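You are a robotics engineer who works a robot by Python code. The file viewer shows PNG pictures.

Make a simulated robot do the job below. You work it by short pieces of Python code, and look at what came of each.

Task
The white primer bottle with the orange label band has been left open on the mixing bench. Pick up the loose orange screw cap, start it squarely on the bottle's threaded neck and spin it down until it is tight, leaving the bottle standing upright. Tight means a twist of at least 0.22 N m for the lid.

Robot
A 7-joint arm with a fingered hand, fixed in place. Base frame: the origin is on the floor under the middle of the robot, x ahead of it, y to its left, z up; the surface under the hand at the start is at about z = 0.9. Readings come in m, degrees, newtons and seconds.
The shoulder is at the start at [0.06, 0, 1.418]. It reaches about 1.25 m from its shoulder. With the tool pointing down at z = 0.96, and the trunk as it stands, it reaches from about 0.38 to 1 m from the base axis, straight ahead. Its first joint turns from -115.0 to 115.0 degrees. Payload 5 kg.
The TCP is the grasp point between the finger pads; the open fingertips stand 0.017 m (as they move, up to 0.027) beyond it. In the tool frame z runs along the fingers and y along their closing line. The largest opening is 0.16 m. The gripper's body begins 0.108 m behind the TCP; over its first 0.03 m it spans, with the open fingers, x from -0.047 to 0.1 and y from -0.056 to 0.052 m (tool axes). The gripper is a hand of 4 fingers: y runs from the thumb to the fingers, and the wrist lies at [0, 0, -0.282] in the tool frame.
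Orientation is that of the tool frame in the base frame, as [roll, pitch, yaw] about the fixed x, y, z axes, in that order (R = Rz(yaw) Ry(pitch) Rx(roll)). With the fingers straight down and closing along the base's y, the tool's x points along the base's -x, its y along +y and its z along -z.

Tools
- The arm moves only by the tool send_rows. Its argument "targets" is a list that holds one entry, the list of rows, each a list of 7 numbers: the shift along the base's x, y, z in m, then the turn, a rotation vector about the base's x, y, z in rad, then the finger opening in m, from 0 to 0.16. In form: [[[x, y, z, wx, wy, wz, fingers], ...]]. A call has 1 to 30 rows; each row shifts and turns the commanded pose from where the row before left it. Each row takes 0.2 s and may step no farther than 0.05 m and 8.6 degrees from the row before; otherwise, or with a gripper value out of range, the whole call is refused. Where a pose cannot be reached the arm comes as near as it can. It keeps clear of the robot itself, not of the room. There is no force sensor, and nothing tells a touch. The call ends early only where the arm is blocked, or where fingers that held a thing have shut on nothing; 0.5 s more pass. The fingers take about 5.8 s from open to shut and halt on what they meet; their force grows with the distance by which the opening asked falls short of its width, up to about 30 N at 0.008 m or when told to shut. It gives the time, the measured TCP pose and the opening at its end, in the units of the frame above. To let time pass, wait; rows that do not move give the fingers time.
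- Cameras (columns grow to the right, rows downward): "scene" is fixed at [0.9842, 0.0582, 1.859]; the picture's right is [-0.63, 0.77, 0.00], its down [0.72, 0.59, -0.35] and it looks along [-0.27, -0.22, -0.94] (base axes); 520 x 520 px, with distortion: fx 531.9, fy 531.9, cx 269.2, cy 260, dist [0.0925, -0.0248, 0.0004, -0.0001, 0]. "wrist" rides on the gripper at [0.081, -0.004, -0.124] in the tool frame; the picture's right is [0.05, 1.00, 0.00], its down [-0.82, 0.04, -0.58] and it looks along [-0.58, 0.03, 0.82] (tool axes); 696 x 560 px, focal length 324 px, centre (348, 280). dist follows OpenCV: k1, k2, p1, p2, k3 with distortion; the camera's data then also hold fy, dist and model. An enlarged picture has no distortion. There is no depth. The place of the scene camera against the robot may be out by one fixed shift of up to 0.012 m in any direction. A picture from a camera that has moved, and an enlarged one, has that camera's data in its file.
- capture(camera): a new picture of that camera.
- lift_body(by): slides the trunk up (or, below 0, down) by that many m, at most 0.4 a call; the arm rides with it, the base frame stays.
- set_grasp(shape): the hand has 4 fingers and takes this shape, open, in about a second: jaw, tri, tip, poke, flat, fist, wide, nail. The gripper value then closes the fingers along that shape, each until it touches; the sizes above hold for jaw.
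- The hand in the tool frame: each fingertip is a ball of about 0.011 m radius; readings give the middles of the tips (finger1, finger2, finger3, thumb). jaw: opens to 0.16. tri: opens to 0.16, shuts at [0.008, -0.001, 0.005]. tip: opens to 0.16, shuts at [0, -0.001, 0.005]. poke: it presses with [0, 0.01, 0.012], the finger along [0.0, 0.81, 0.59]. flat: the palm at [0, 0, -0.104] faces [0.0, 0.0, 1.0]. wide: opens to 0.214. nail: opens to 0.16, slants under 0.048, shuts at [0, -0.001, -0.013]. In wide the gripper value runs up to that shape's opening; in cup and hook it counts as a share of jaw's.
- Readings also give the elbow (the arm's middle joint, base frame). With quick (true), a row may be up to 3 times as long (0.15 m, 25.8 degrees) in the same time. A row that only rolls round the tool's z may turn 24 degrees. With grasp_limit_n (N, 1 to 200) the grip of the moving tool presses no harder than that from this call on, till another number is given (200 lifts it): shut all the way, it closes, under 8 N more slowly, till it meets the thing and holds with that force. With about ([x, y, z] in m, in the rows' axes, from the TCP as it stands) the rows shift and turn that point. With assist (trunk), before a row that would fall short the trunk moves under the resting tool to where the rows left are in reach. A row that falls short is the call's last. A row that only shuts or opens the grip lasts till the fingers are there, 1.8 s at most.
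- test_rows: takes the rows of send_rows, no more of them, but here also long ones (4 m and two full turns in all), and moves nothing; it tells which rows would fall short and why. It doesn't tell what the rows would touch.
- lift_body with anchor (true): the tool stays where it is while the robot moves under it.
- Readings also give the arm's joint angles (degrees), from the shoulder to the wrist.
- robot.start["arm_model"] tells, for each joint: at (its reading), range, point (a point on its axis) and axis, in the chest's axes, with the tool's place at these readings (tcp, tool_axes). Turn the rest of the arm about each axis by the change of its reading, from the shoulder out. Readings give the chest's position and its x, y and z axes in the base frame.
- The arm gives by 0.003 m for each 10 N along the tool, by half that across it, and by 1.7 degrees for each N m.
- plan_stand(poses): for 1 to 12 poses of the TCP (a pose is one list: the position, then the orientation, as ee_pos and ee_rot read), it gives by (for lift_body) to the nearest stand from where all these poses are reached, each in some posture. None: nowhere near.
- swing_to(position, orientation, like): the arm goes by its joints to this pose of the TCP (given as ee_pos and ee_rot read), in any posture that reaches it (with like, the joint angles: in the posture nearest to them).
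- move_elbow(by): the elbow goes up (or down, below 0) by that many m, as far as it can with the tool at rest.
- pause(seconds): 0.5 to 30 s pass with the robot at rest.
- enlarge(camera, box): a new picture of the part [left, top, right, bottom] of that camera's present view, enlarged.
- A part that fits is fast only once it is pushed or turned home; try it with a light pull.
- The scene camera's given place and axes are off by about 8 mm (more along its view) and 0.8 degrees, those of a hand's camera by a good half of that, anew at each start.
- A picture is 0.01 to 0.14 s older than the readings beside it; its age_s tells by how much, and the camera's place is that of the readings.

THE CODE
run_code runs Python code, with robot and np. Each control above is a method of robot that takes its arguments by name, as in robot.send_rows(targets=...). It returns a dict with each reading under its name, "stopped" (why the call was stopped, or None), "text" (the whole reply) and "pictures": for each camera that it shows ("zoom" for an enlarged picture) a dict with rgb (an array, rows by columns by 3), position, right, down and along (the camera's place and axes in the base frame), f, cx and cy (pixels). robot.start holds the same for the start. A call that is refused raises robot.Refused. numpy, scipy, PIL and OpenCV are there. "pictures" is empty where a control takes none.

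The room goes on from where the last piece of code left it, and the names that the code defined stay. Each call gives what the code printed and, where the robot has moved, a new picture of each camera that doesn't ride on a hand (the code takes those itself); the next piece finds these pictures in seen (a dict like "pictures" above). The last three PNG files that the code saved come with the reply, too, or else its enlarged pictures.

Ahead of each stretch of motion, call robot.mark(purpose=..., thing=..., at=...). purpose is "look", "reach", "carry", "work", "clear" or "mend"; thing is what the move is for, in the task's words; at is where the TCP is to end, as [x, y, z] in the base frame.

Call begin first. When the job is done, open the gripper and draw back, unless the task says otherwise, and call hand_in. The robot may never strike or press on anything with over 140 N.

Request:
begin()

```text
The code runs in /workdir/runs/start0.
clock: 0.0
ee_pos: [0.6042, -0.2027, 1.3352]
ee_rot: [180.0, 0.1, -179.8]
finger_gap: 0.1601
shape: jaw
fingertips: [[0.0307, 0.0896, 0.007], [-0.0003, 0.0898, 0.0072], [-0.0302, 0.0901, 0.0067], [0.0007, -0.0923, 0.0041]]
joint angles: [28.6, 18.7, 9.7, 111.2, -4.0, 50.5, -106.8]
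elbow: [0.2363, -0.0893, 1.8775]
trunk travel left (down, up): [-0.773, 0.217]
chest position: [0.0006, 0.0005, 1.418]
chest axes: [[1.0, 0.0004, -0.0001], [-0.0004, 1.0, 0.0], [0.0001, 0.0, 1.0]]
at 0 s; pictures: scene
```

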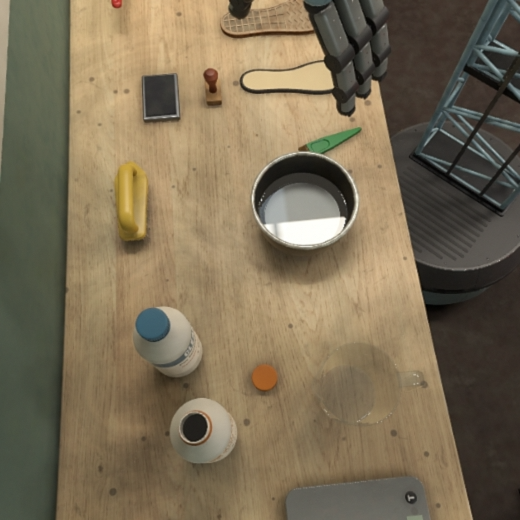

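```python
import json
from PIL import Image
s=robot.start
for k,v in s.items():
    if k not in('pictures',): print(k, v)
p=s['pictures']['scene']
print({k:v for k,v in p.items() if k!='rgb'})
z=robot.enlarge(camera='scene',box=[120,290,310,480])
Z1=z['pictures']['zoom']; print({k:v for k,v in Z1.items() if k!='rgb'}, Z1['rgb'].shape)
Image.fromarray(Z1['rgb']).save('z1.png')
w=robot.capture(camera='wrist'); W0=w['pictures']['wrist']; print({k:v for k,v in W0.items() if k!='rgb'})
Image.fromarray(W0['rgb']).save('w0.png')
```

```text
stopped None
text clock: 0.0
ee_pos: [0.6042, -0.2027, 1.3352]
ee_rot: [180.0, 0.1, -179.8]
finger_gap: 0.1601
shape: jaw
fingertips: [[0.0307, 0.0896, 0.007], [-0.0003, 0.0898, 0.0072], [-0.0302, 0.0901, 0.0067], [0.0007, -0.0923, 0.0041]]
joint angles: [28.6, 18.7, 9.7, 111.2, -4.0, 50.5, -106.8]
elbow: [0.2363, -0.0893, 1.8775]
trunk travel left (down, up): [-0.773, 0.217]
chest position: [0.0006, 0.0005, 1.418]
chest axes: [[1.0, 0.0004, -0.0001], [-0.0004, 1.0, 0.0], [0.0001, 0.0, 1.0]]
clock 0.0
ee_pos [0.6042, -0.2027, 1.3352]
ee_rot [180.0, 0.1, -179.8]
finger_gap 0.1601
shape jaw
fingertips [[0.0307, 0.0896, 0.007], [-0.0003, 0.0898, 0.0072], [-0.0302, 0.0901, 0.0067], [0.0007, -0.0923, 0.0041]]
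joint angles [28.6, 18.7, 9.7, 111.2, -4.0, 50.5, -106.8]
elbow [0.2363, -0.0893, 1.8775]
trunk travel left (down, up) [-0.773, 0.217]
chest position [0.0006, 0.0005, 1.418]
chest axes [[1.0, 0.0004, -0.0001], [-0.0004, 1.0, 0.0], [0.0001, 0.0, 1.0]]
arm_model {'at': [28.59, 18.7, 9.74, 111.17, -4.01, 50.45, -106.83], 'range': [[-112.0, 112.0], [-18.0, 155.0], [-147.0, 147.0], [2.0, 147.0], [-164.0, 164.0], [-115.0, 115.0], [-172.0, 172.0]], 'point': [[0.0599, 0.0, -0.0999], [0.0599, 0.0, 0.0001], [0.1021, -0.023, 0.1419], [0.2393, -0.0895, 0.4593], [0.3736, -0.1331, 0.3987], [0.6049, -0.2029, 0.1992], [0.6049, -0.2029, 0.1292]], 'axis': [[0.0001, 0.0, -1.0], [0.4785, 0.8781, 0.0], [0.2814, -0.1534, 0.9472], [0.331, 0.9421, 0.0542], [0.7383, -0.2227, -0.6366], [0.289, 0.9573, 0.0003], [0.0002, 0.0002, -1.0]], 'slides': [False, False, False, False, False, False, False], 'tcp': [0.605, -0.2029, -0.0825], 'tool_axes': [[-1.0, -0.0006, -0.0002], [-0.0006, 1.0, 0.0002], [0.0002, 0.0002, -1.0]]}
{'position': array([0.9842, 0.0582, 1.859 ]), 'right': array([-0.6345,  0.7729,  0.    ]), 'down': array([ 0.7247,  0.595 , -0.3475]), 'along': array([-0.2686, -0.2205, -0.9377]), 'f': 531.9, 'cx': 269.2, 'cy': 260.0, 'fy': 531.9, 'dist': array([ 0.0925, -0.0248,  0.0004, -0.0001,  0.    ]), 'model': 'radial', 'age_s': 0.032}
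{'position': array([0.9842, 0.0582, 1.859 ]), 'right': array([-0.6345,  0.7729,  0.    ]), 'down': array([ 0.7247,  0.595 , -0.3475]), 'along': array([-0.2686, -0.2205, -0.9377]), 'f': 1465.0, 'cx': 407.7, 'cy': -79.4, 'age_s': 0.032} (520, 520, 3)
{'position': array([ 0.5227, -0.2063,  1.4594]), 'right': array([-5.190e-02,  9.986e-01,  1.000e-04]), 'down': array([0.8159, 0.0423, 0.5766]), 'along': array([ 0.5758,  0.0301, -0.817 ]), 'f': 323.6, 'cx': 348.0, 'cy': 280.0, 'age_s': 0.047}
at 0 s; pictures: z1.png, w0.png
```

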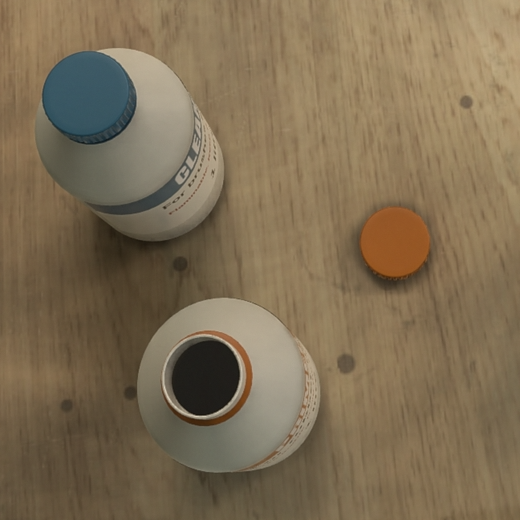

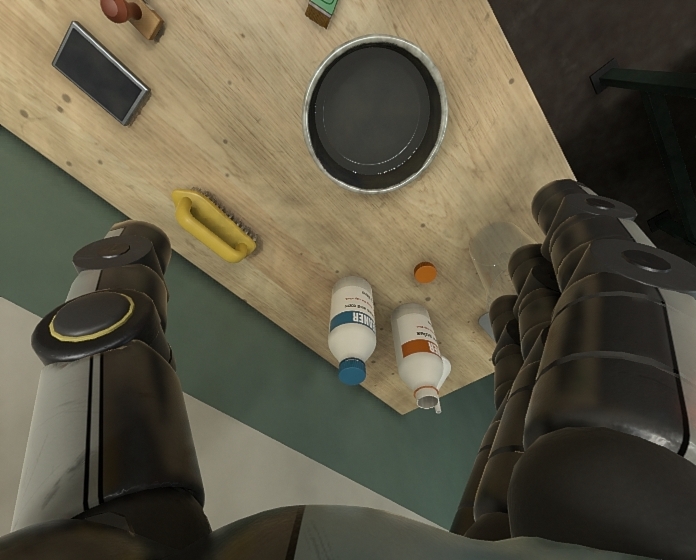

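```python
def zoom(cam,box,name):
    z=robot.enlarge(camera=cam,box=box)['pictures']['zoom']
    Image.fromarray(z['rgb']).save(name); print(name,z['rgb'].shape,{k:v for k,v in z.items() if k in('f','cx','cy')}); return z
A1=zoom('wrist',[320,250,480,420],'a1.png')
S1=zoom('scene',[160,385,250,475],'s1.png')
S2=zoom('scene',[222,333,310,421],'s2.png')
```

```text
a1.png (560, 696, 3) {'f': 1066.0, 'cx': 176.7, 'cy': 98.8}
s1.png (520, 520, 3) {'f': 3098.2, 'cx': 630.2, 'cy': -718.0}
s2.png (520, 520, 3) {'f': 3150.3, 'cx': 278.6, 'cy': -428.3}
at 0 s; pictures: a1.png, s1.png, s2.png
```

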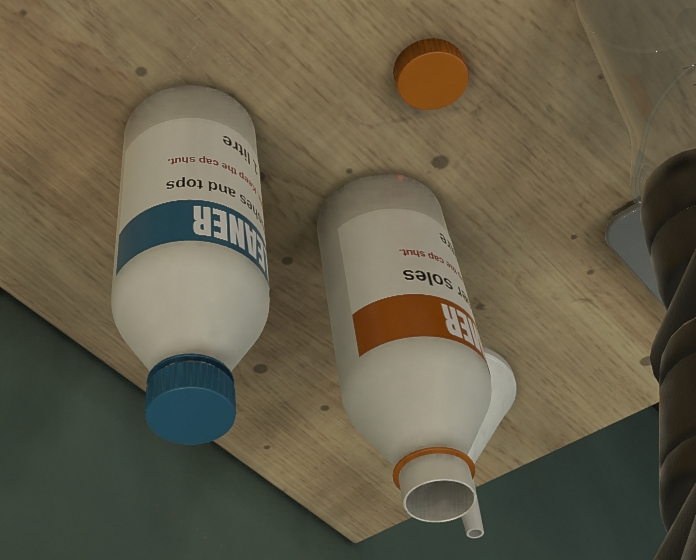

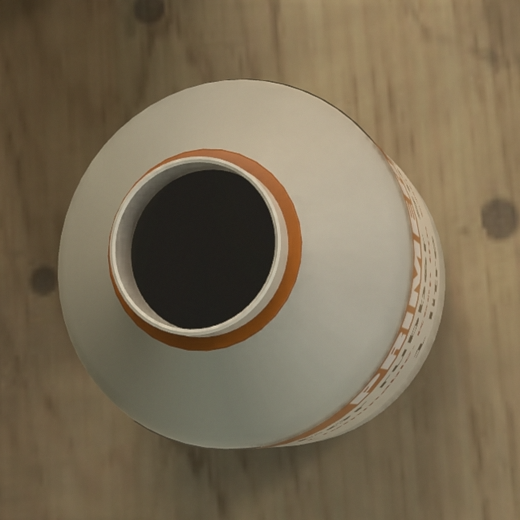

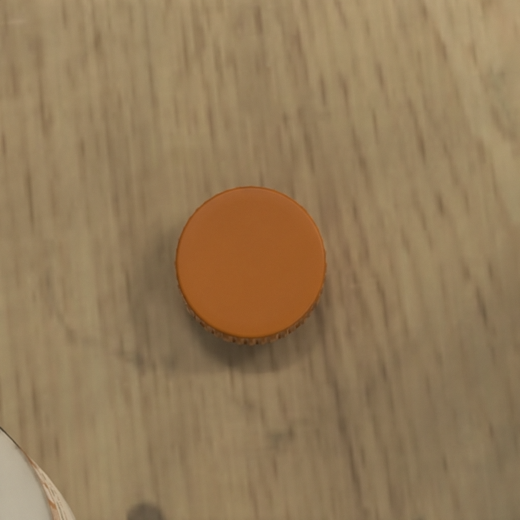

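```python
def ray(c,u,v):
    d=np.array(c['along'])+(u-c['cx'])/c['f']*np.array(c['right'])+(v-c['cy'])/c.get('fy',c['f'])*np.array(c['down'])
    return np.array(c['position']), d/np.linalg.norm(d)
def tri(*rs):
    A=np.zeros((3,3));b=np.zeros(3)
    for o,d in rs:
        M=np.eye(3)-np.outer(d,d);A+=M;b+=M@o
    p=np.linalg.solve(A,b)
    return p,[round(float(np.linalg.norm(np.cross(p-o,d))),4) for o,d in rs]
def proj(c,P):
    P=np.atleast_2d(P)-np.array(c['position'])
    z=P@c['along']
    return np.stack([c['cx']+c['f']*(P@c['right'])/z,c['cy']+c['f']*(P@c['down'])/z],1)
def onz(c,u,v,z):
    o,d=ray(c,u,v);return o+d*(z-o[2])/d[2]
for n,a,b,w in [('cap',ray(S2,251,261),ray(A1,433,81),(S2,149)),('neck',ray(S1,198.5,246),ray(A1,439.5,500.5),(S1,178)),('blue',ray(Z1,86,94),ray(A1,190.5,416),(Z1,87)),('knot',ray(S1,498,218),ray(A1,439.5,162),None),('knot2',ray(S1,43,280),ray(A1,260.5,369),None),('knot3',ray(Z1,180,264),ray(A1,287,261),None)]:
    p,e=tri(a,b);print(n,p.round(4),e, None if w is None else w[1]*((p-w[0]['position'])@w[0]['along'])/w[0]['f'])
A2=zoom('wrist',[365,230,481,323],'a2.png')
A3=zoom('wrist',[365,335,481,428],'a3.png')
```

```text
cap [ 0.8859 -0.0305  0.9147] [0.002, 0.002] 0.04405218596794956
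neck [ 1.0158 -0.0419  1.1202] [0.0011, 0.0011] 0.040585018670742046
blue [ 0.9508 -0.1796  1.1229] [0.0026, 0.0026] 0.04463555940298302
knot [ 0.9624 -0.008   0.8977] [0.002, 0.002] None
knot2 [ 1.0607 -0.1054  0.9876] [0.0187, 0.0187] None
knot3 [ 0.9836 -0.1148  0.9762] [0.0013, 0.0013] None
a2.png (560, 696, 3) {'f': 1941.6, 'cx': -102.0, 'cy': 301.0}
a3.png (560, 696, 3) {'f': 1941.6, 'cx': -102.0, 'cy': -329.0}
at 0 s; pictures: a2.png, a3.png
```

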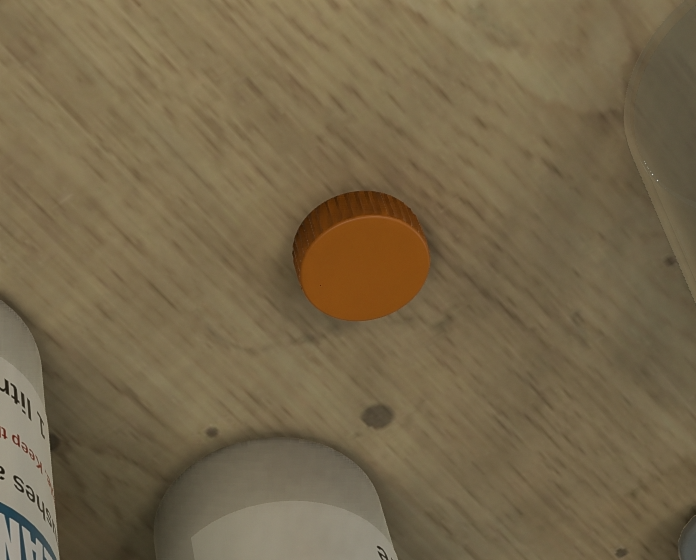

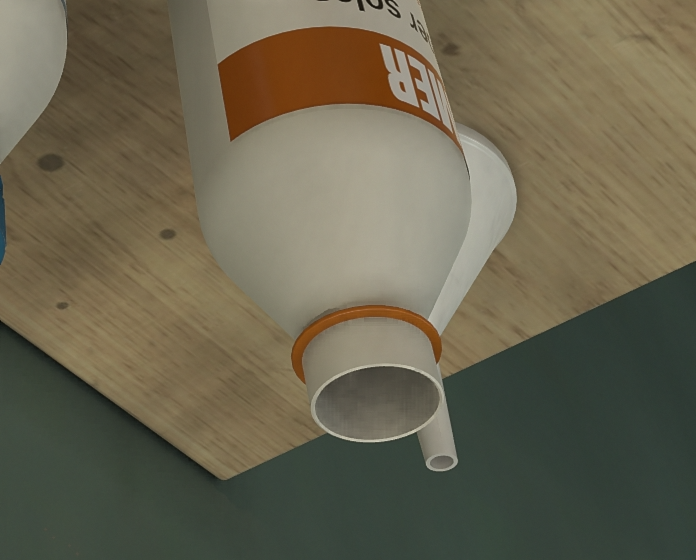

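```python
from scipy.spatial.transform import Rotation as Rot
p0=np.array(s['ee_pos'])
for tgt in ([1.016,-0.042,1.125],[1.016,-0.042,1.16],[1.02,-0.042,1.13],[1.025,-0.042,1.13],[1.03,-0.042,1.13],[1.0,-0.042,1.13],[0.886,-0.03,0.918]):
    d=np.array(tgt)-p0
    r=robot.test_rows(targets=[[[*d,0,0,0,0.16]]])
    print(tgt,r['text'])
print(robot.plan_stand(poses=[[1.016,-0.042,1.125,180,0,180],[1.016,-0.042,1.16,180,0,180],[0.886,-0.03,0.918,180,0,180]])['text'])
S3=zoom('scene',[290,310,440,460],'s3.png')
A4=zoom('wrist',[400,200,560,350],'a4.png')
```

```text
[1.016, -0.042, 1.125] every row is in reach
fingertips at the last pose, as now bent (base frame): [[0.987, 0.048, 1.118], [1.017, 0.048, 1.118], [1.047, 0.048, 1.118], [1.017, -0.134, 1.121]]
[1.016, -0.042, 1.16] every row is in reach
fingertips at the last pose, as now bent (base frame): [[0.987, 0.048, 1.153], [1.017, 0.048, 1.153], [1.047, 0.048, 1.153], [1.017, -0.134, 1.156]]
[1.02, -0.042, 1.13] every row is in reach
fingertips at the last pose, as now bent (base frame): [[0.991, 0.048, 1.123], [1.021, 0.048, 1.123], [1.051, 0.048, 1.123], [1.021, -0.134, 1.126]]
[1.025, -0.042, 1.13] every row is in reach
fingertips at the last pose, as now bent (base frame): [[0.996, 0.048, 1.123], [1.026, 0.048, 1.123], [1.056, 0.048, 1.123], [1.026, -0.134, 1.126]]
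[1.03, -0.042, 1.13] would fall short: row 1 (row 1: the arm is stretched; short by 0.009 m and 0.0 degrees; no clear posture reaches the last pose from here; it does with the tool turned by [21.0, -21.0, 0.0] degrees about the base axes; with assist the robot looks for a place from which the rows are in reach)
fingertips at the last pose, as now bent (base frame): [[1.001, 0.048, 1.123], [1.031, 0.048, 1.123], [1.061, 0.048, 1.123], [1.031, -0.134, 1.126]]
[1.0, -0.042, 1.13] every row is in reach
fingertips at the last pose, as now bent (base frame): [[0.971, 0.048, 1.123], [1.001, 0.048, 1.123], [1.031, 0.048, 1.123], [1.001, -0.134, 1.126]]
[0.886, -0.03, 0.918] every row is in reach
fingertips at the last pose, as now bent (base frame): [[0.857, 0.06, 0.911], [0.887, 0.06, 0.911], [0.917, 0.06, 0.911], [0.887, -0.122, 0.914]]
by: None
s3.png (520, 520, 3) {'f': 1862.0, 'cx': -72.2, 'cy': -172.4}
a4.png (560, 696, 3) {'f': 1208.1, 'cx': -144.8, 'cy': 298.7}
at 0 s; pictures: scene, s3.png, a4.png
```

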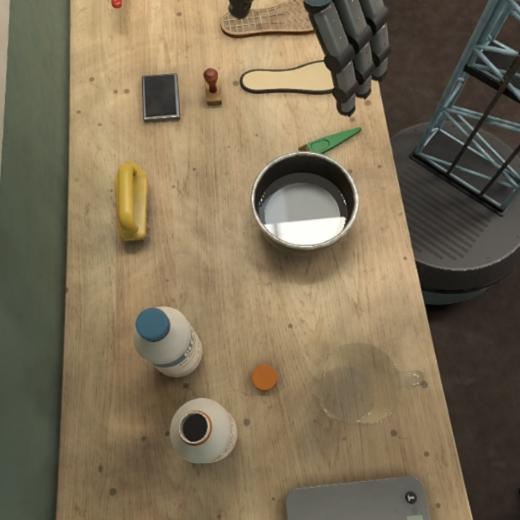

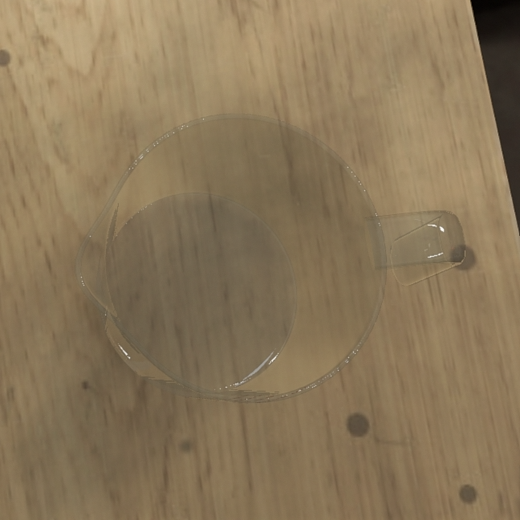

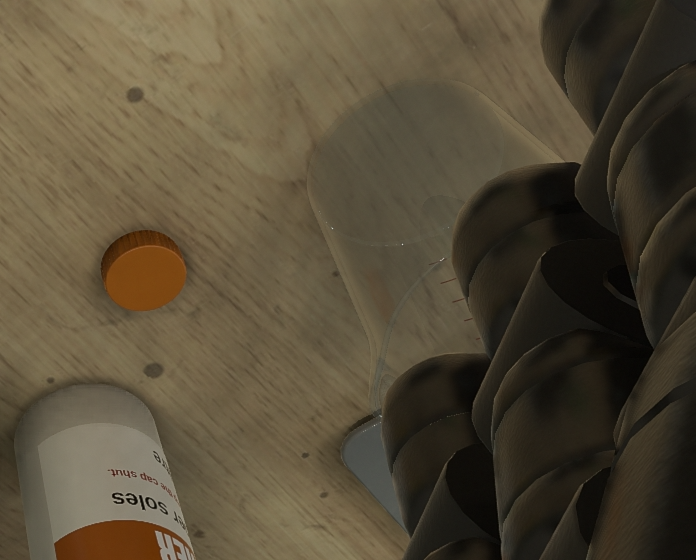

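```python
b=onz(S3,200,292,0.9);print(b, np.linalg.norm(onz(S3,297,292,0.9)-b))
for z in (1.0,1.03,1.05,1.07,1.09):
    t=onz(S3,243,258,z);print(z,t,np.linalg.norm(onz(S3,386,258,z)-t),'spout',onz(S3,78,272,z))
AM=s['arm_model']
def fk(q,chest=(0,0,1.418)):
    T=np.eye(4);pts=[]
    for i in range(7):
        a=np.array(AM['axis'][i]);a=a/np.linalg.norm(a);p=np.array(AM['point'][i])
        pts.append(T[:3,:3]@p+T[:3,3]+chest)
        R=Rot.from_rotvec(a*np.radians(q[i]-AM['at'][i])).as_matrix()
        M=np.eye(4);M[:3,:3]=R;M[:3,3]=p-R@p
        T=T@M
    return T[:3,:3]@AM['tcp']+T[:3,3]+chest, T[:3,:3]@np.array(AM['tool_axes']).T, np.array(pts)
for e in (2,5,10,15,20,25,30):
    q=list(AM['at']);q[3]=e;_,_,P=fk(q);print(e,np.linalg.norm(P[5]-P[1]))
```

```text
[0.81511676 0.0964772  0.9       ] 0.04876927085239581
1.0 [0.8082742 0.0985928 1.       ] 0.06480129287873937 spout [0.86063191 0.04461122 1.        ]
1.03 [0.81441829 0.09718211 1.03      ] 0.0625381511018334 spout [0.86494744 0.0450858  1.03      ]
1.05 [0.81851435 0.09624165 1.05      ] 0.061029389917229455 spout [0.86782446 0.04540218 1.05      ]
1.07 [0.82261041 0.09530119 1.07      ] 0.05952062873262559 spout [0.87070149 0.04571857 1.07      ]
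1.09 [0.82670647 0.09436073 1.09      ] 0.058011867548021546 spout [0.87357851 0.04603496 1.09      ]
2 0.9613208210630468
5 0.9628165325723724
10 0.9638450339546827
15 0.9630416951083491
20 0.9604080524909596
25 0.9559491433511051
30 0.9496734966470846
at 0 s; pictures: none, as the robot has not moved
```

```python
def Rtool(az,tilt=(0,0)):
    return (Rot.from_rotvec(np.radians([tilt[0],tilt[1],0]))*Rot.from_euler('xyz',[180,0,az],degrees=True))
R0=Rot.from_euler('xyz',s['ee_rot'],degrees=True)
cpos=R0.inv().apply(W0['position']-p0); cax=[R0.inv().apply(W0[k]) for k in('right','down','along')]
print(cpos,cax)
def wcam(p,R):
    return dict(position=np.array(p)+R.apply(cpos),right=R.apply(cax[0]),down=R.apply(cax[1]),along=R.apply(cax[2]),f=323.6,cx=348,cy=280)
CAP=np.array([0.886,-0.031,0.915]);NECK=np.array([1.016,-0.042,1.12])
obs={'primer':((1.016,-0.042),0.045),'blue':((0.951,-0.18),0.045),'jug':((0.815,0.097),0.063),'spout':((0.862,0.048),0.005)}
parts={'f1':((0.03,0.051),0.015),'f2':((0,0.051),0.015),'f3':((-0.03,0.051),0.015),'th':((0,-0.053),0.016),'b1':((-0.04,0.045),0.01),'b2':((-0.04,-0.047),0.01),'b3':((0.04,0.045),0.01),'b4':((0.04,-0.047),0.01),'c1':((0.098,0.02),0.003),'c2':((0.098,-0.026),0.003)}
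for az in range(170,300,10):
    R=Rtool(az);L=[]
    for pn,(pp,pr) in parts.items():
        q=CAP[:2]+R.apply([*pp,0])[:2]
        for on,(op,orr) in obs.items(): L.append((round(float(np.linalg.norm(q-op)-pr-orr),3),pn,on))
    print(az,sorted(L)[:3])
for p,az in [((0.78,-0.10,1.27),215),((0.80,-0.085,1.24),220),((0.82,-0.07,1.2),230),((0.86,-0.045,1.14),250),((0.88,-0.035,1.07),265)]:
    c=wcam(p,Rtool(az));print(p,az,proj(c,[CAP,NECK,[1.016,-0.042,0.9]]).round().tolist())
c=wcam([0,0,0],Rot.identity());print(proj(c,[[0.03,0.045,0.015],[0,0.045,0.015],[-0.03,0.045,0.015],[0,-0.047,0.013],[0,-0.05,-0.08]]).round())
```

```text
[ 0.08129518 -0.00331549 -0.12434208] [array([ 4.84136710e-02,  9.98775081e-01, -1.84498034e-04]), array([-0.8170478 ,  0.03945172, -0.57517486]), array([-0.57447475,  0.0280899 ,  0.81800389])]
170 [(0.004, 'f1', 'spout'), (0.01, 'f1', 'jug'), (0.013, 'b3', 'jug')]
180 [(0.009, 'f1', 'jug'), (0.009, 'f1', 'spout'), (0.016, 'b3', 'jug')]
190 [(0.011, 'f1', 'jug'), (0.013, 'f2', 'spout'), (0.017, 'f1', 'spout')]
200 [(0.012, 'f2', 'spout'), (0.016, 'f1', 'jug'), (0.018, 'f2', 'jug')]
210 [(0.012, 'f3', 'spout'), (0.015, 'f2', 'spout'), (0.017, 'f2', 'jug')]
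220 [(0.005, 'f3', 'spout'), (0.014, 'b2', 'primer'), (0.015, 'f3', 'jug')]
230 [(0.004, 'f3', 'spout'), (0.01, 'b1', 'spout'), (0.011, 'f3', 'jug')]
240 [(0.007, 'b1', 'spout'), (0.008, 'f3', 'spout'), (0.009, 'f3', 'jug')]
250 [(0.011, 'b1', 'spout'), (0.011, 'f3', 'jug'), (0.013, 'b1', 'jug')]
260 [(0.015, 'b1', 'jug'), (0.015, 'f3', 'jug'), (0.017, 'th', 'primer')]
270 [(0.016, 'c2', 'blue'), (0.017, 'th', 'primer'), (0.019, 'b1', 'jug')]
280 [(0.013, 'c2', 'blue'), (0.019, 'th', 'primer'), (0.024, 'b4', 'primer')]
290 [(0.018, 'b4', 'primer'), (0.018, 'c2', 'blue'), (0.023, 'c1', 'blue')]
(0.78, -0.1, 1.27) 215 [[341.0, 213.0], [267.0, 353.0], [292.0, 260.0]]
(0.8, -0.085, 1.24) 220 [[335.0, 204.0], [242.0, 353.0], [278.0, 252.0]]
(0.82, -0.07, 1.2) 230 [[325.0, 195.0], [195.0, 351.0], [253.0, 238.0]]
(0.86, -0.045, 1.14) 250 [[328.0, 170.0], [99.0, 320.0], [219.0, 191.0]]
(0.88, -0.035, 1.07) 265 [[340.0, 174.0], [-67.0, 348.0], [193.0, 162.0]]
[[450. 199.]
 [436. 256.]
 [425. 303.]
 [250. 251.]
 [148. 435.]]
at 0 s; pictures: none, as the robot has not moved
```

```python
cmd=dict(p=np.array([0.605,-0.2029,1.3355]),R=Rtool(180),g=0.16)
log=[]
def rows_to(p,R,g,n,ease=True,via=None,gfast=False):
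    p=np.array(p,float);rows=[];pp=cmd['p'].copy();RR=cmd['R']
    rv=(R*cmd['R'].inv()).as_rotvec()
    for i in range(1,n+1):
        t=i/n;u=(0.5*t+0.5*(3*t*t-2*t**3)) if ease else t
        q=cmd['p']+(p-cmd['p'])*u if via is None else (1-u)**2*cmd['p']+2*u*(1-u)*np.array(via)+u*u*p
        Q=Rot.from_rotvec(rv*u)*cmd['R']
        rows.append([*map(float,q-pp),*map(float,(Q*RR.inv()).as_rotvec()),float(g if gfast else cmd['g']+(g-cmd['g'])*t)])
        pp=q;RR=Q
    return rows
def send(rows,show=True,**kw):
    r=robot.send_rows(targets=[rows],**kw)
    for w in rows:
        cmd['p']=cmd['p']+np.array(w[:3]);cmd['R']=Rot.from_rotvec(w[3:6])*cmd['R'];cmd['g']=w[6]
    log.append((dict(cmd),r))
    if show: print(r['text']);print('stopped',r['stopped'],'cmd',cmd['p'].round(4),cmd['R'].as_euler('xyz',degrees=True).round(1))
    return r
d=np.array([0.886,-0.031,0.927])-cmd['p']
print(robot.test_rows(targets=[[[*d,0,0,np.radians(80),0.065]]])['text'])
robot.mark(purpose='reach',thing='orange screw cap',at=[0.886,-0.031,0.927])
r=send(rows_to([0.78,-0.10,1.265],Rtool(215),0.115,9))
W1=robot.capture(camera='wrist')['pictures']['wrist'];Image.fromarray(W1['rgb']).save('w1.png');r1=r
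def zat(c,P,half,name):
    u,v=proj(c,P)[0];hv=half*560/696
    return zoom('wrist',[int(max(0,u-half)),int(max(0,v-hv)),int(min(696,u+half)),int(min(560,v+hv))],name)
B1=zat(W1,CAP,70,'b1.png');B2=zat(W1,NECK,70,'b2.png')
```

```text
every row is in reach
fingertips at the last pose, as now bent (base frame): [[0.792, -0.045, 0.92], [0.797, -0.015, 0.92], [0.803, 0.014, 0.92], [0.977, -0.047, 0.923]]
clock: 2.3
ee_pos: [0.7801, -0.0995, 1.2643]
ee_rot: [-179.9, 0.2, -145.0]
finger_gap: 0.1162
shape: jaw
fingertips: [[0.0307, 0.0674, 0.0054], [0.0, 0.068, 0.0053], [-0.0298, 0.0676, 0.006], [-0.0002, -0.0718, 0.003]]
joint angles: [20.0, 37.9, 17.6, 90.5, -13.4, 53.4, -122.9]
elbow: [0.3847, -0.1029, 1.7853]
joints allow a turn about the tool's z of: [350.0, -80.0]
trunk travel left (down, up): [-0.773, 0.217]
chest position: [0.0003, 0.0002, 1.418]
chest axes: [[1.0, 0.0, 0.0001], [0.0, 1.0, 0.0002], [-0.0001, -0.0002, 1.0]]
stopped None cmd [ 0.78  -0.1    1.265] [-180.    0. -145.]
b1.png (560, 696, 3) {'f': 1603.7, 'cx': 382.7, 'cy': 614.5}
b2.png (560, 696, 3) {'f': 1603.7, 'cx': 754.4, 'cy': -89.2}
at 2 s; pictures: scene, w1.png, b1.png, b2.png
```

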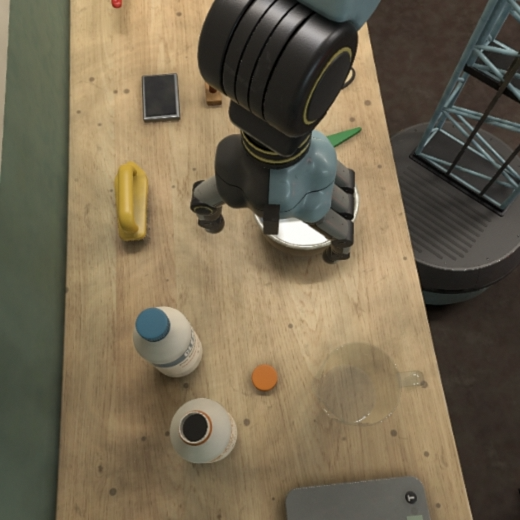

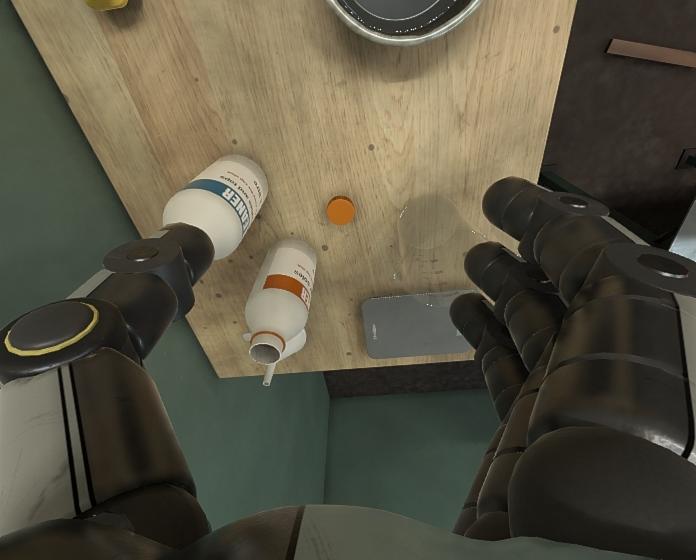

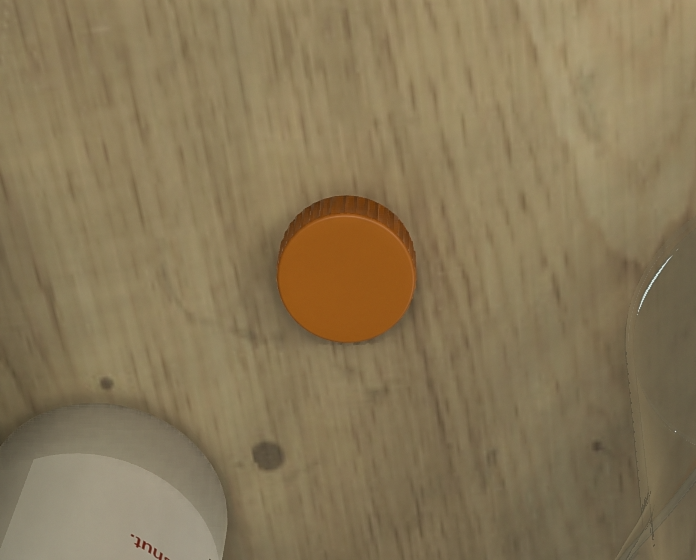

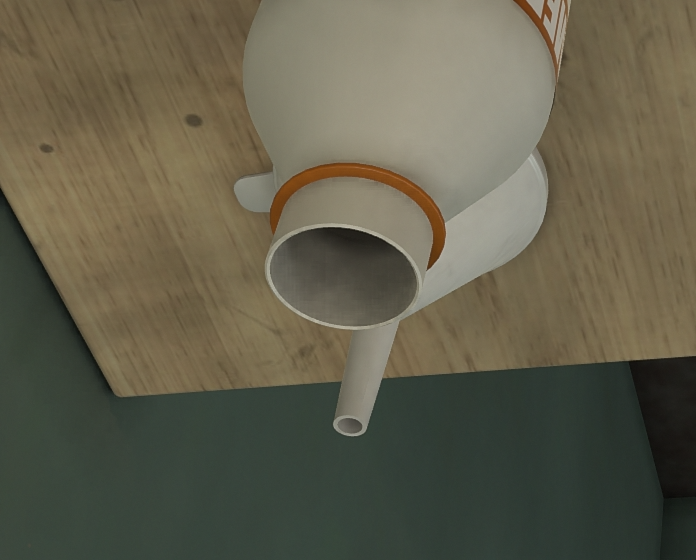

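```python
print('funnel',tri(ray(A3,441,463),ray(B2,350,425)))
print('neck',tri(ray(A3,377,403),ray(B2,344.5,276.5)),tri(ray(A3,377,403),ray(B2,344.5,276.5),ray(S1,198.5,246)))
print('cap',tri(ray(A2,365.5,267.5),ray(B1,346.5,278)),tri(ray(A2,365.5,267.5),ray(B1,346.5,278),ray(S2,251,261)))
print('knot',tri(ray(A2,377,416),ray(B1,268,455.5)))
H1=zoom('scene',[180,100,380,300],'h1.png')
H2=zoom('wrist',[370,170,530,330],'h2.png')
```

```text
funnel (array([1.18281257, 0.03320911, 1.02982092]), [0.0016, 0.0016])
neck (array([ 1.01151317, -0.04375961,  1.12291597]), [0.0016, 0.0016]) (array([ 1.01595964, -0.04249813,  1.11955784]), [0.0018, 0.0014, 0.0005])
cap (array([ 0.88593642, -0.02997352,  0.9129411 ]), [0.002, 0.002]) (array([ 0.88595476, -0.03090682,  0.91377013]), [0.0028, 0.0012, 0.0016])
knot (array([ 0.96145181, -0.00791369,  0.89783156]), [0.0017, 0.0017])
h1.png (520, 520, 3) {'f': 1387.9, 'cx': 232.0, 'cy': 414.9}
h2.png (560, 696, 3) {'f': 1132.6, 'cx': -9.0, 'cy': 385.0}
at 2 s; pictures: h1.png, h2.png
```

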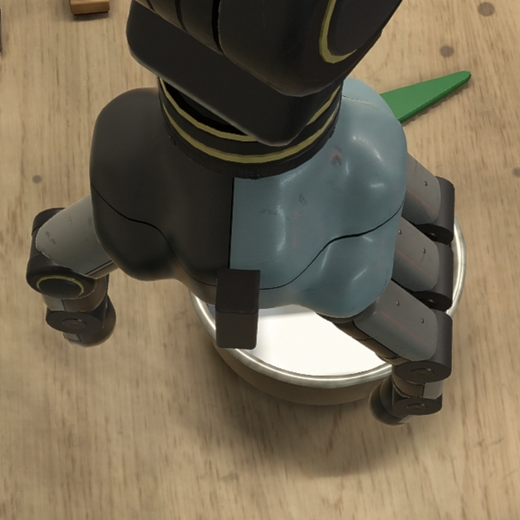

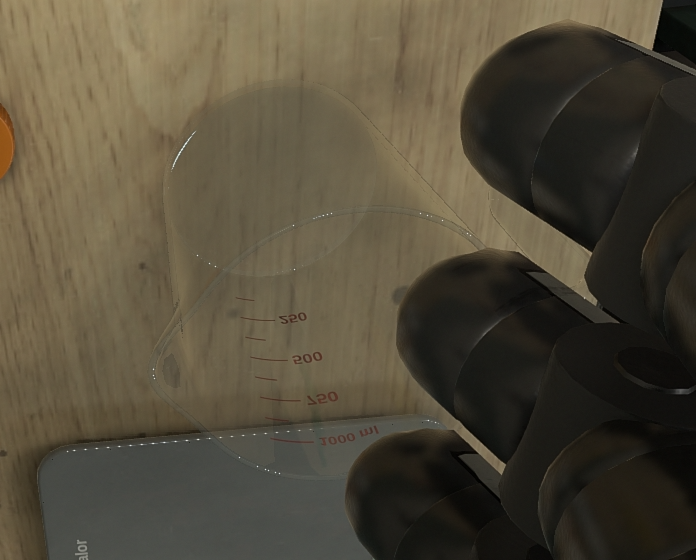

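```python
def pose(r): return np.array(r['ee_pos']),Rot.from_euler('xyz',r['ee_rot'],degrees=True)
def toolray(c,r,u,v):
    p,R=pose(r);o,d=ray(c,u,v);return R.inv().apply(o-p),R.inv().apply(d)
def ontool(c,r,u,v,ax,val):
    o,d=toolray(c,r,u,v);return (o+d*(val-o[ax])/d[ax]).round(4)
print('f3 pip',ontool(H1,r1,421,369,0,-0.042),ontool(H1,r1,449,369,0,-0.042),'dip',ontool(H1,r1,413,407,0,-0.042))
print('th',ontool(H1,r1,57,285,0,-0.013),ontool(H1,r1,27,283,0,-0.013),ontool(H1,r1,80,322,0,-0.013))
print('wrist th',ontool(W1,r1,52,327,0,0.013),ontool(W1,r1,146,256,0,0.012),'f1',ontool(W1,r1,663,265,0,0.042),ontool(W1,r1,572,201,0,0.042))
print('open: th',ontool(W0,s,92,315,0,0.013),ontool(W0,s,115,250,0,0.012),'f1',ontool(W0,s,647,262,0,0.042),ontool(W0,s,600,203,0,0.042))
for z in(-0.10,-0.12,-0.14,-0.16,-0.18,-0.2):print(z,ontool(H1,r1,237,346,2,z),ontool(H1,r1,237,313,2,z),ontool(H1,r1,238,270,2,z))
print('spout',tri(ray(S3,78,272),ray(H2,152,375)))
for z in (1.02,1.035,1.05):
    P=np.array([onz(H2,u,v,z) for u,v in[(215,278),(270,233),(370,206),(440,217),(480,243),(270,473),(215,440),(330,477)]])
    A=np.c_[2*P[:,:2],np.ones(len(P))];c=np.linalg.lstsq(A,(P[:,:2]**2).sum(1),rcond=None)[0];print(z,c[:2],np.sqrt(c[2]+c[0]**2+c[1]**2))
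print('jug base',onz(H2,272,178,0.898))
```

```text
f3 pip [-0.042   0.0715 -0.079 ] [-0.042   0.0824 -0.0811] dip [-0.042   0.0735 -0.0366]
th [-0.013  -0.0798 -0.0722] [-0.013  -0.0923 -0.072 ] [-0.013  -0.0738 -0.0359]
wrist th [ 0.013  -0.0857 -0.0566] [ 0.012  -0.0803 -0.015 ] f1 [ 0.042   0.0779 -0.0556] [ 0.042   0.0792 -0.0125]
open: th [ 0.013  -0.0771 -0.0507] [ 0.012  -0.0935 -0.0112] f1 [ 0.042   0.0737 -0.0554] [ 0.042   0.0881 -0.0148]
-0.1 [-0.0467 -0.0023 -0.1   ] [-0.0328 -0.0034 -0.1   ] [-0.0141 -0.0044 -0.1   ]
-0.12 [-0.0554 -0.0018 -0.12  ] [-0.0419 -0.0028 -0.12  ] [-0.0241 -0.0038 -0.12  ]
-0.14 [-0.064  -0.0012 -0.14  ] [-0.0511 -0.0022 -0.14  ] [-0.034  -0.0031 -0.14  ]
-0.16 [-0.0726 -0.0007 -0.16  ] [-0.0603 -0.0016 -0.16  ] [-0.044  -0.0025 -0.16  ]
-0.18 [-8.12e-02 -1.00e-04 -1.80e-01] [-0.0695 -0.001  -0.18  ] [-0.0539 -0.0019 -0.18  ]
-0.2 [-0.0899  0.0004 -0.2   ] [-0.0787 -0.0004 -0.2   ] [-0.0638 -0.0012 -0.2   ]
spout (array([0.8675398 , 0.04484045, 1.04468196]), [0.0007, 0.0007])
1.02 [0.82487389 0.1101945 ] 0.06367896488764699
1.035 [0.82039691 0.09961175] 0.061088985296226334
1.05 [0.81591994 0.089029  ] 0.05849900570480574
jug base [0.81512458 0.09470893 0.898     ]
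at 2 s; pictures: none, as the robot has not moved
```

```python
for az in (280,285,290,295,300,305):
    d=np.array([0.886,-0.031,1.15])-cmd['p']
    t=robot.test_rows(targets=[[[*d,0,0,np.radians(az-215),0.065],[0,0,0.916-1.15,0,0,0,0.065]]])['text'];print(az,t.split('\n')[0])
def clear(az,ky=0.073,ty=-0.08,cw=0.022,off=(0,0)):
    R=Rtool(az);L=[]
    obs={'primer':((1.015,-0.0425),0.044),'blue':((0.951,-0.18),0.044),'jug':((0.817,0.095),0.061),'spout':((0.864,0.048),0.005)}
    parts={'f1':((0.03,ky),0.015),'f2':((0,ky),0.015),'f3':((-0.03,ky),0.015),'th':((0,ty),0.016),'b1':((-0.04,0.045),0.01),'b2':((-0.03,-0.04),0.015),'b3':((0.04,0.045),0.01),'b4':((0.03,-0.04),0.015),'c1':((0.1,-0.004+cw),0.0),'c0':((0.1,-0.004),0.0),'c2':((0.1,-0.004-cw),0.0)}
    for pn,(pp,pr) in parts.items():
        q=CAP[:2]+off+R.apply([*pp,0])[:2]
        for on,(op,orr) in obs.items(): L.append((round(float(np.linalg.norm(q-op)-pr-orr),3),pn,on))
    return sorted(L)[:3]
for az in range(270,320,5):print(az,clear(az),clear(az,cw=0.045)[0])
B3=zoom('wrist',[150,140,350,380],'b3.png')
```

```text
280 every row is in reach
285 every row is in reach
290 every row is in reach
295 every row is in reach
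300 would fall short: row 1, 2 (row 1: joint 7 at its end (1 is at the shoulder); short by 0.004 m and 2.0 degrees; another posture of the arm reaches the last pose; with assist the robot looks for a place from which the rows are in reach)
305 would fall short: row 1, 2 (row 1: joint 7 at its end (1 is at the shoulder); short by 0.012 m and 7.0 degrees; another posture of the arm reaches the last pose; with assist the robot looks for a place from which the rows are in reach)
270 [(-0.01, 'th', 'primer'), (0.018, 'b1', 'jug'), (0.019, 'c2', 'blue')] (-0.01, 'th', 'primer')
275 [(-0.007, 'th', 'primer'), (0.016, 'c2', 'blue'), (0.021, 'b1', 'jug')] (-0.007, 'th', 'primer')
280 [(-0.004, 'th', 'primer'), (0.015, 'c2', 'blue'), (0.023, 'c0', 'blue')] (-0.004, 'th', 'primer')
285 [(0.001, 'th', 'primer'), (0.017, 'c2', 'blue'), (0.02, 'c0', 'blue')] (0.001, 'th', 'primer')
290 [(0.006, 'th', 'primer'), (0.019, 'c0', 'blue'), (0.02, 'c2', 'blue')] (0.006, 'th', 'primer')
295 [(0.012, 'th', 'primer'), (0.019, 'c0', 'blue'), (0.02, 'c1', 'blue')] (0.012, 'th', 'primer')
300 [(0.018, 'c1', 'blue'), (0.019, 'th', 'primer'), (0.021, 'b4', 'primer')] (0.018, 'c2', 'primer')
305 [(0.017, 'c1', 'blue'), (0.021, 'b4', 'primer'), (0.026, 'c0', 'blue')] (0.009, 'c2', 'primer')
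310 [(0.019, 'c1', 'blue'), (0.021, 'b4', 'primer'), (0.022, 'c2', 'primer')] (-0.001, 'c2', 'primer')
315 [(0.013, 'c2', 'primer'), (0.021, 'b2', 'spout'), (0.022, 'c1', 'blue')] (-0.01, 'c2', 'primer')
b3.png (560, 696, 3) {'f': 755.1, 'cx': 576.7, 'cy': 326.7}
at 2 s; pictures: scene, b3.png
```

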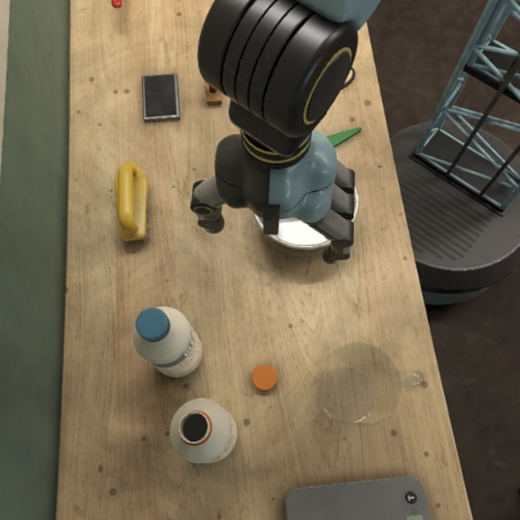

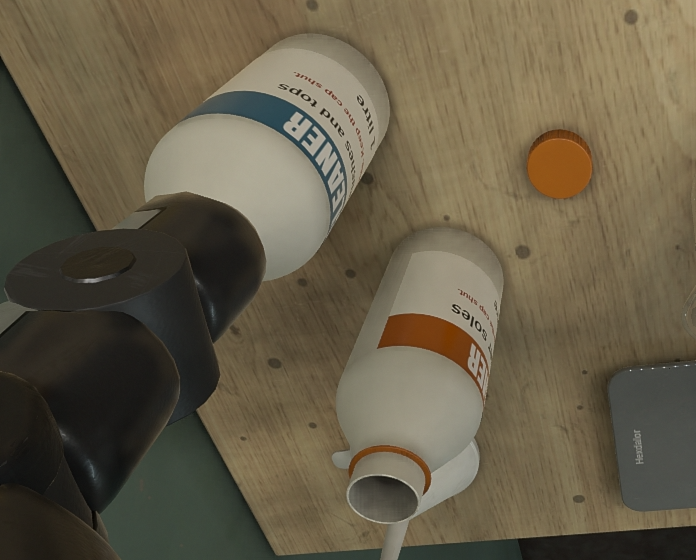

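```python
rows=rows_to([0.884,-0.031,1.12],Rtool(293),0.062,13,via=[0.87,-0.04,1.22])
t=robot.test_rows(targets=[rows])['text'];print(t)
if t.startswith('every'):
    r2=send(rows)
    W2=robot.capture(camera='wrist')['pictures']['wrist'];Image.fromarray(W2['rgb']).save('w2.png')
    C1=zat(W2,CAP,90,'c1.png')
    H3=zoom('scene',[110,210,380,480],'h3.png')
```

```text
every row is in reach
fingertips at the last pose, as now bent (base frame): [[0.833, -0.085, 1.114], [0.821, -0.058, 1.114], [0.81, -0.03, 1.114], [0.95, -0.003, 1.116]]
clock: 5.4
ee_pos: [0.8839, -0.0306, 1.1196]
ee_rot: [180.0, 0.0, -66.9]
finger_gap: 0.0585
shape: jaw
fingertips: [[0.0301, 0.0403, 0.0056], [-0.0002, 0.04, 0.0063], [-0.0298, 0.0399, 0.0062], [-0.0004, -0.0396, 0.0023]]
joint angles: [31.6, 71.9, 59.5, 72.6, -61.6, 68.4, -172.6]
elbow: [0.4889, -0.2212, 1.551]
joints allow a turn about the tool's z of: [360.0, 0.0]
trunk travel left (down, up): [-0.773, 0.217]
chest position: [0.0006, 0.0008, 1.4175]
chest axes: [[1.0, 0.0, -0.0001], [0.0, 1.0, -0.0002], [0.0001, 0.0002, 1.0]]
stopped None cmd [ 0.884 -0.031  1.12 ] [180.   0. -67.]
c1.png (560, 696, 3) {'f': 1249.8, 'cx': 359.6, 'cy': 776.3}
h3.png (520, 520, 3) {'f': 1031.8, 'cx': 306.0, 'cy': 98.2}
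at 5 s; pictures: scene, w2.png, c1.png, h3.png
```

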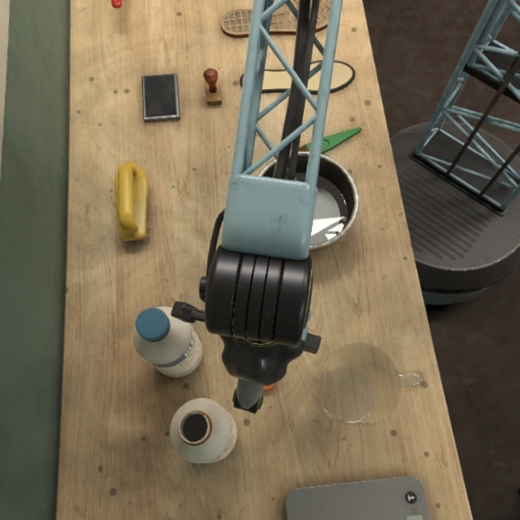

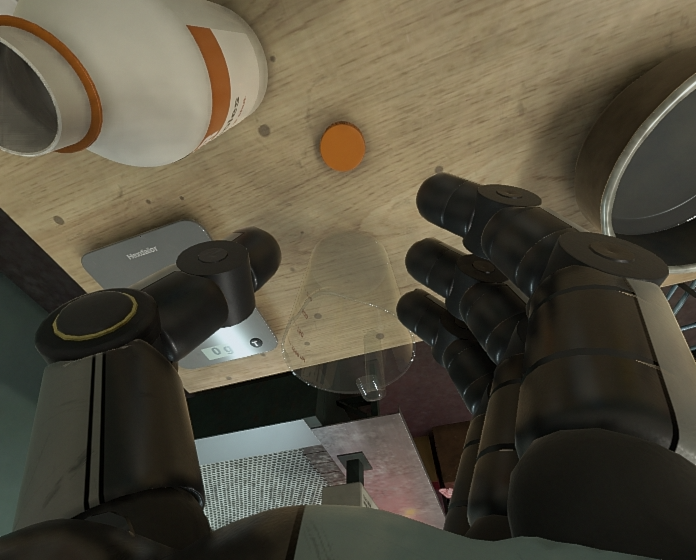

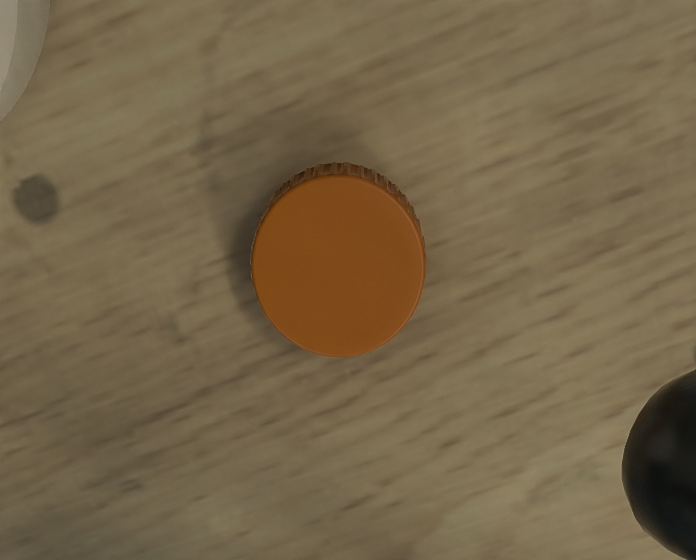

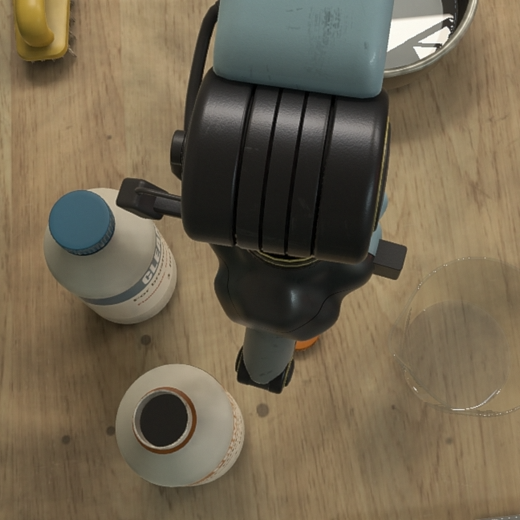

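```python
import cv2
from scipy.optimize import least_squares
from scipy.ndimage import map_coordinates, gaussian_filter
print('knuckles',ontool(W2,r2,95,313,0,0.013),ontool(W2,r2,611,252,0,0.042), 'scene',ontool(H3,r2,262,388,2,-0.05),ontool(H3,r2,117,203,2,-0.125),ontool(H3,r2,402,268,2,-0.15))
C2=zoom('wrist',[0,0,210,170],'c2.png')
C3=zoom('wrist',[200,0,520,250],'c3.png')
C4=zoom('wrist',[200,150,500,370],'c4.png')
views={0:(s,[A2,A3,A4,A1,W0]),1:(r1,[B1,B2,H2,B3,W1]),2:(r2,[C1,C3,C4,W2]),'s':(None,[S2,S1,S3,Z1,H3])}
RES=0.0005;X0,Y0,NX,NY=0.55,-0.45,1400,1500
def ortho(c,z=0.898):
    gx,gy=np.meshgrid(X0+RES*np.arange(NX),Y0+RES*np.arange(NY))
    P=np.c_[gx.ravel(),gy.ravel(),np.full(gx.size,z)]
    uv=proj(c,P);dep=(P-c['position'])@c['along'];uv[dep<0.02]=-100
    uv=uv.reshape(NY,NX,2).astype(np.float32)
    im=cv2.remap(c['rgb'],uv[...,0],uv[...,1],cv2.INTER_CUBIC)
    h,w=c['rgb'].shape[:2];m=(uv[...,0]>1)&(uv[...,0]<w-2)&(uv[...,1]>1)&(uv[...,1]<h-2)
    f=im.astype(np.float32)+1
    wood=(f[...,0]/f[...,2]>1.3)&(f[...,0]/f[...,2]<2.0)&(f[...,0]>50)
    wood=cv2.morphologyEx(wood.astype(np.uint8),cv2.MORPH_CLOSE,np.ones((31,31),np.uint8))>0
    g=np.log(f.mean(2));g=gaussian_filter(g,1.2)-gaussian_filter(g,8)
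    return g.astype(np.float32),m&wood
OR={}
def getor(c):
    if id(c) not in OR: OR[id(c)]=ortho(c)
    return OR[id(c)]
def tracks(views,refs,H=36,SR=26,step=44):
    T=[]
    for iy in range(H+SR,NY-H-SR,step):
        for ix in range(H+SR,NX-H-SR,step):
            av={}
            for k,(r,cs) in views.items():
                for c in cs:
                    g,m=getor(c)
                    if m[iy-H-10:iy+H+10,ix-H-10:ix+H+10].all(): av[k]=c;break
            ref=next((k for k in refs if k in av),None)
            if ref is None or len(av)<2: continue
            tp=getor(av[ref])[0][iy-H:iy+H+1,ix-H:ix+H+1]
            ob=[(ref,av[ref],proj(av[ref],[X0+RES*ix,Y0+RES*iy,0.898])[0])]
            for k,c in av.items():
                if k==ref: continue
                sc=cv2.matchTemplate(getor(c)[0][iy-H-SR:iy+H+SR+1,ix-H-SR:ix+H+SR+1],tp,cv2.TM_CCOEFF_NORMED)
                j,i=np.unravel_index(sc.argmax(),sc.shape)
                if sc[j,i]<0.65 or min(i,j)<1 or max(i,j)>=2*SR: continue
                q=sc[j-1:j+2,i-1:i+2].astype(float)
                gr=np.array([q[1,2]-q[1,0],q[2,1]-q[0,1]])/2;xy=(q[2,2]+q[0,0]-q[0,2]-q[2,0])/4
                dd=-np.linalg.solve([[q[1,2]+q[1,0]-2*q[1,1],xy],[xy,q[2,1]+q[0,1]-2*q[1,1]]],gr)
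                if abs(dd).max()>1.5: continue
                ob.append((k,c,proj(c,[X0+RES*(ix+i+dd[0]-SR),Y0+RES*(iy+j+dd[1]-SR),0.898])[0]))
            if len(ob)>1:T.append(ob)
    return T
TR=tracks(views,[1,2,0])
from collections import Counter
print(len(TR),Counter(tuple(o[0] for o in t) for t in TR))
```

```text
knuckles [ 0.013  -0.0775 -0.0496] [ 0.042   0.0677 -0.0499] scene [ 0.0006 -0.0813 -0.05  ] [ 0.1134 -0.0066 -0.125 ] [-0.0631 -0.0018 -0.15  ]
c2.png (560, 696, 3) {'f': 1066.0, 'cx': 1146.4, 'cy': 922.4}
c3.png (560, 696, 3) {'f': 703.8, 'cx': 321.9, 'cy': 609.0}
c4.png (560, 696, 3) {'f': 750.8, 'cx': 343.4, 'cy': 326.4}
312 Counter({(1, 0): 122, (1, 0, 's'): 66, (1, 0, 2, 's'): 47, (1, 0, 2): 28, (1, 's'): 14, (0, 's'): 11, (1, 2): 11, (2, 's'): 10, (1, 2, 's'): 3})
at 5 s; pictures: c2.png, c3.png, c4.png
```

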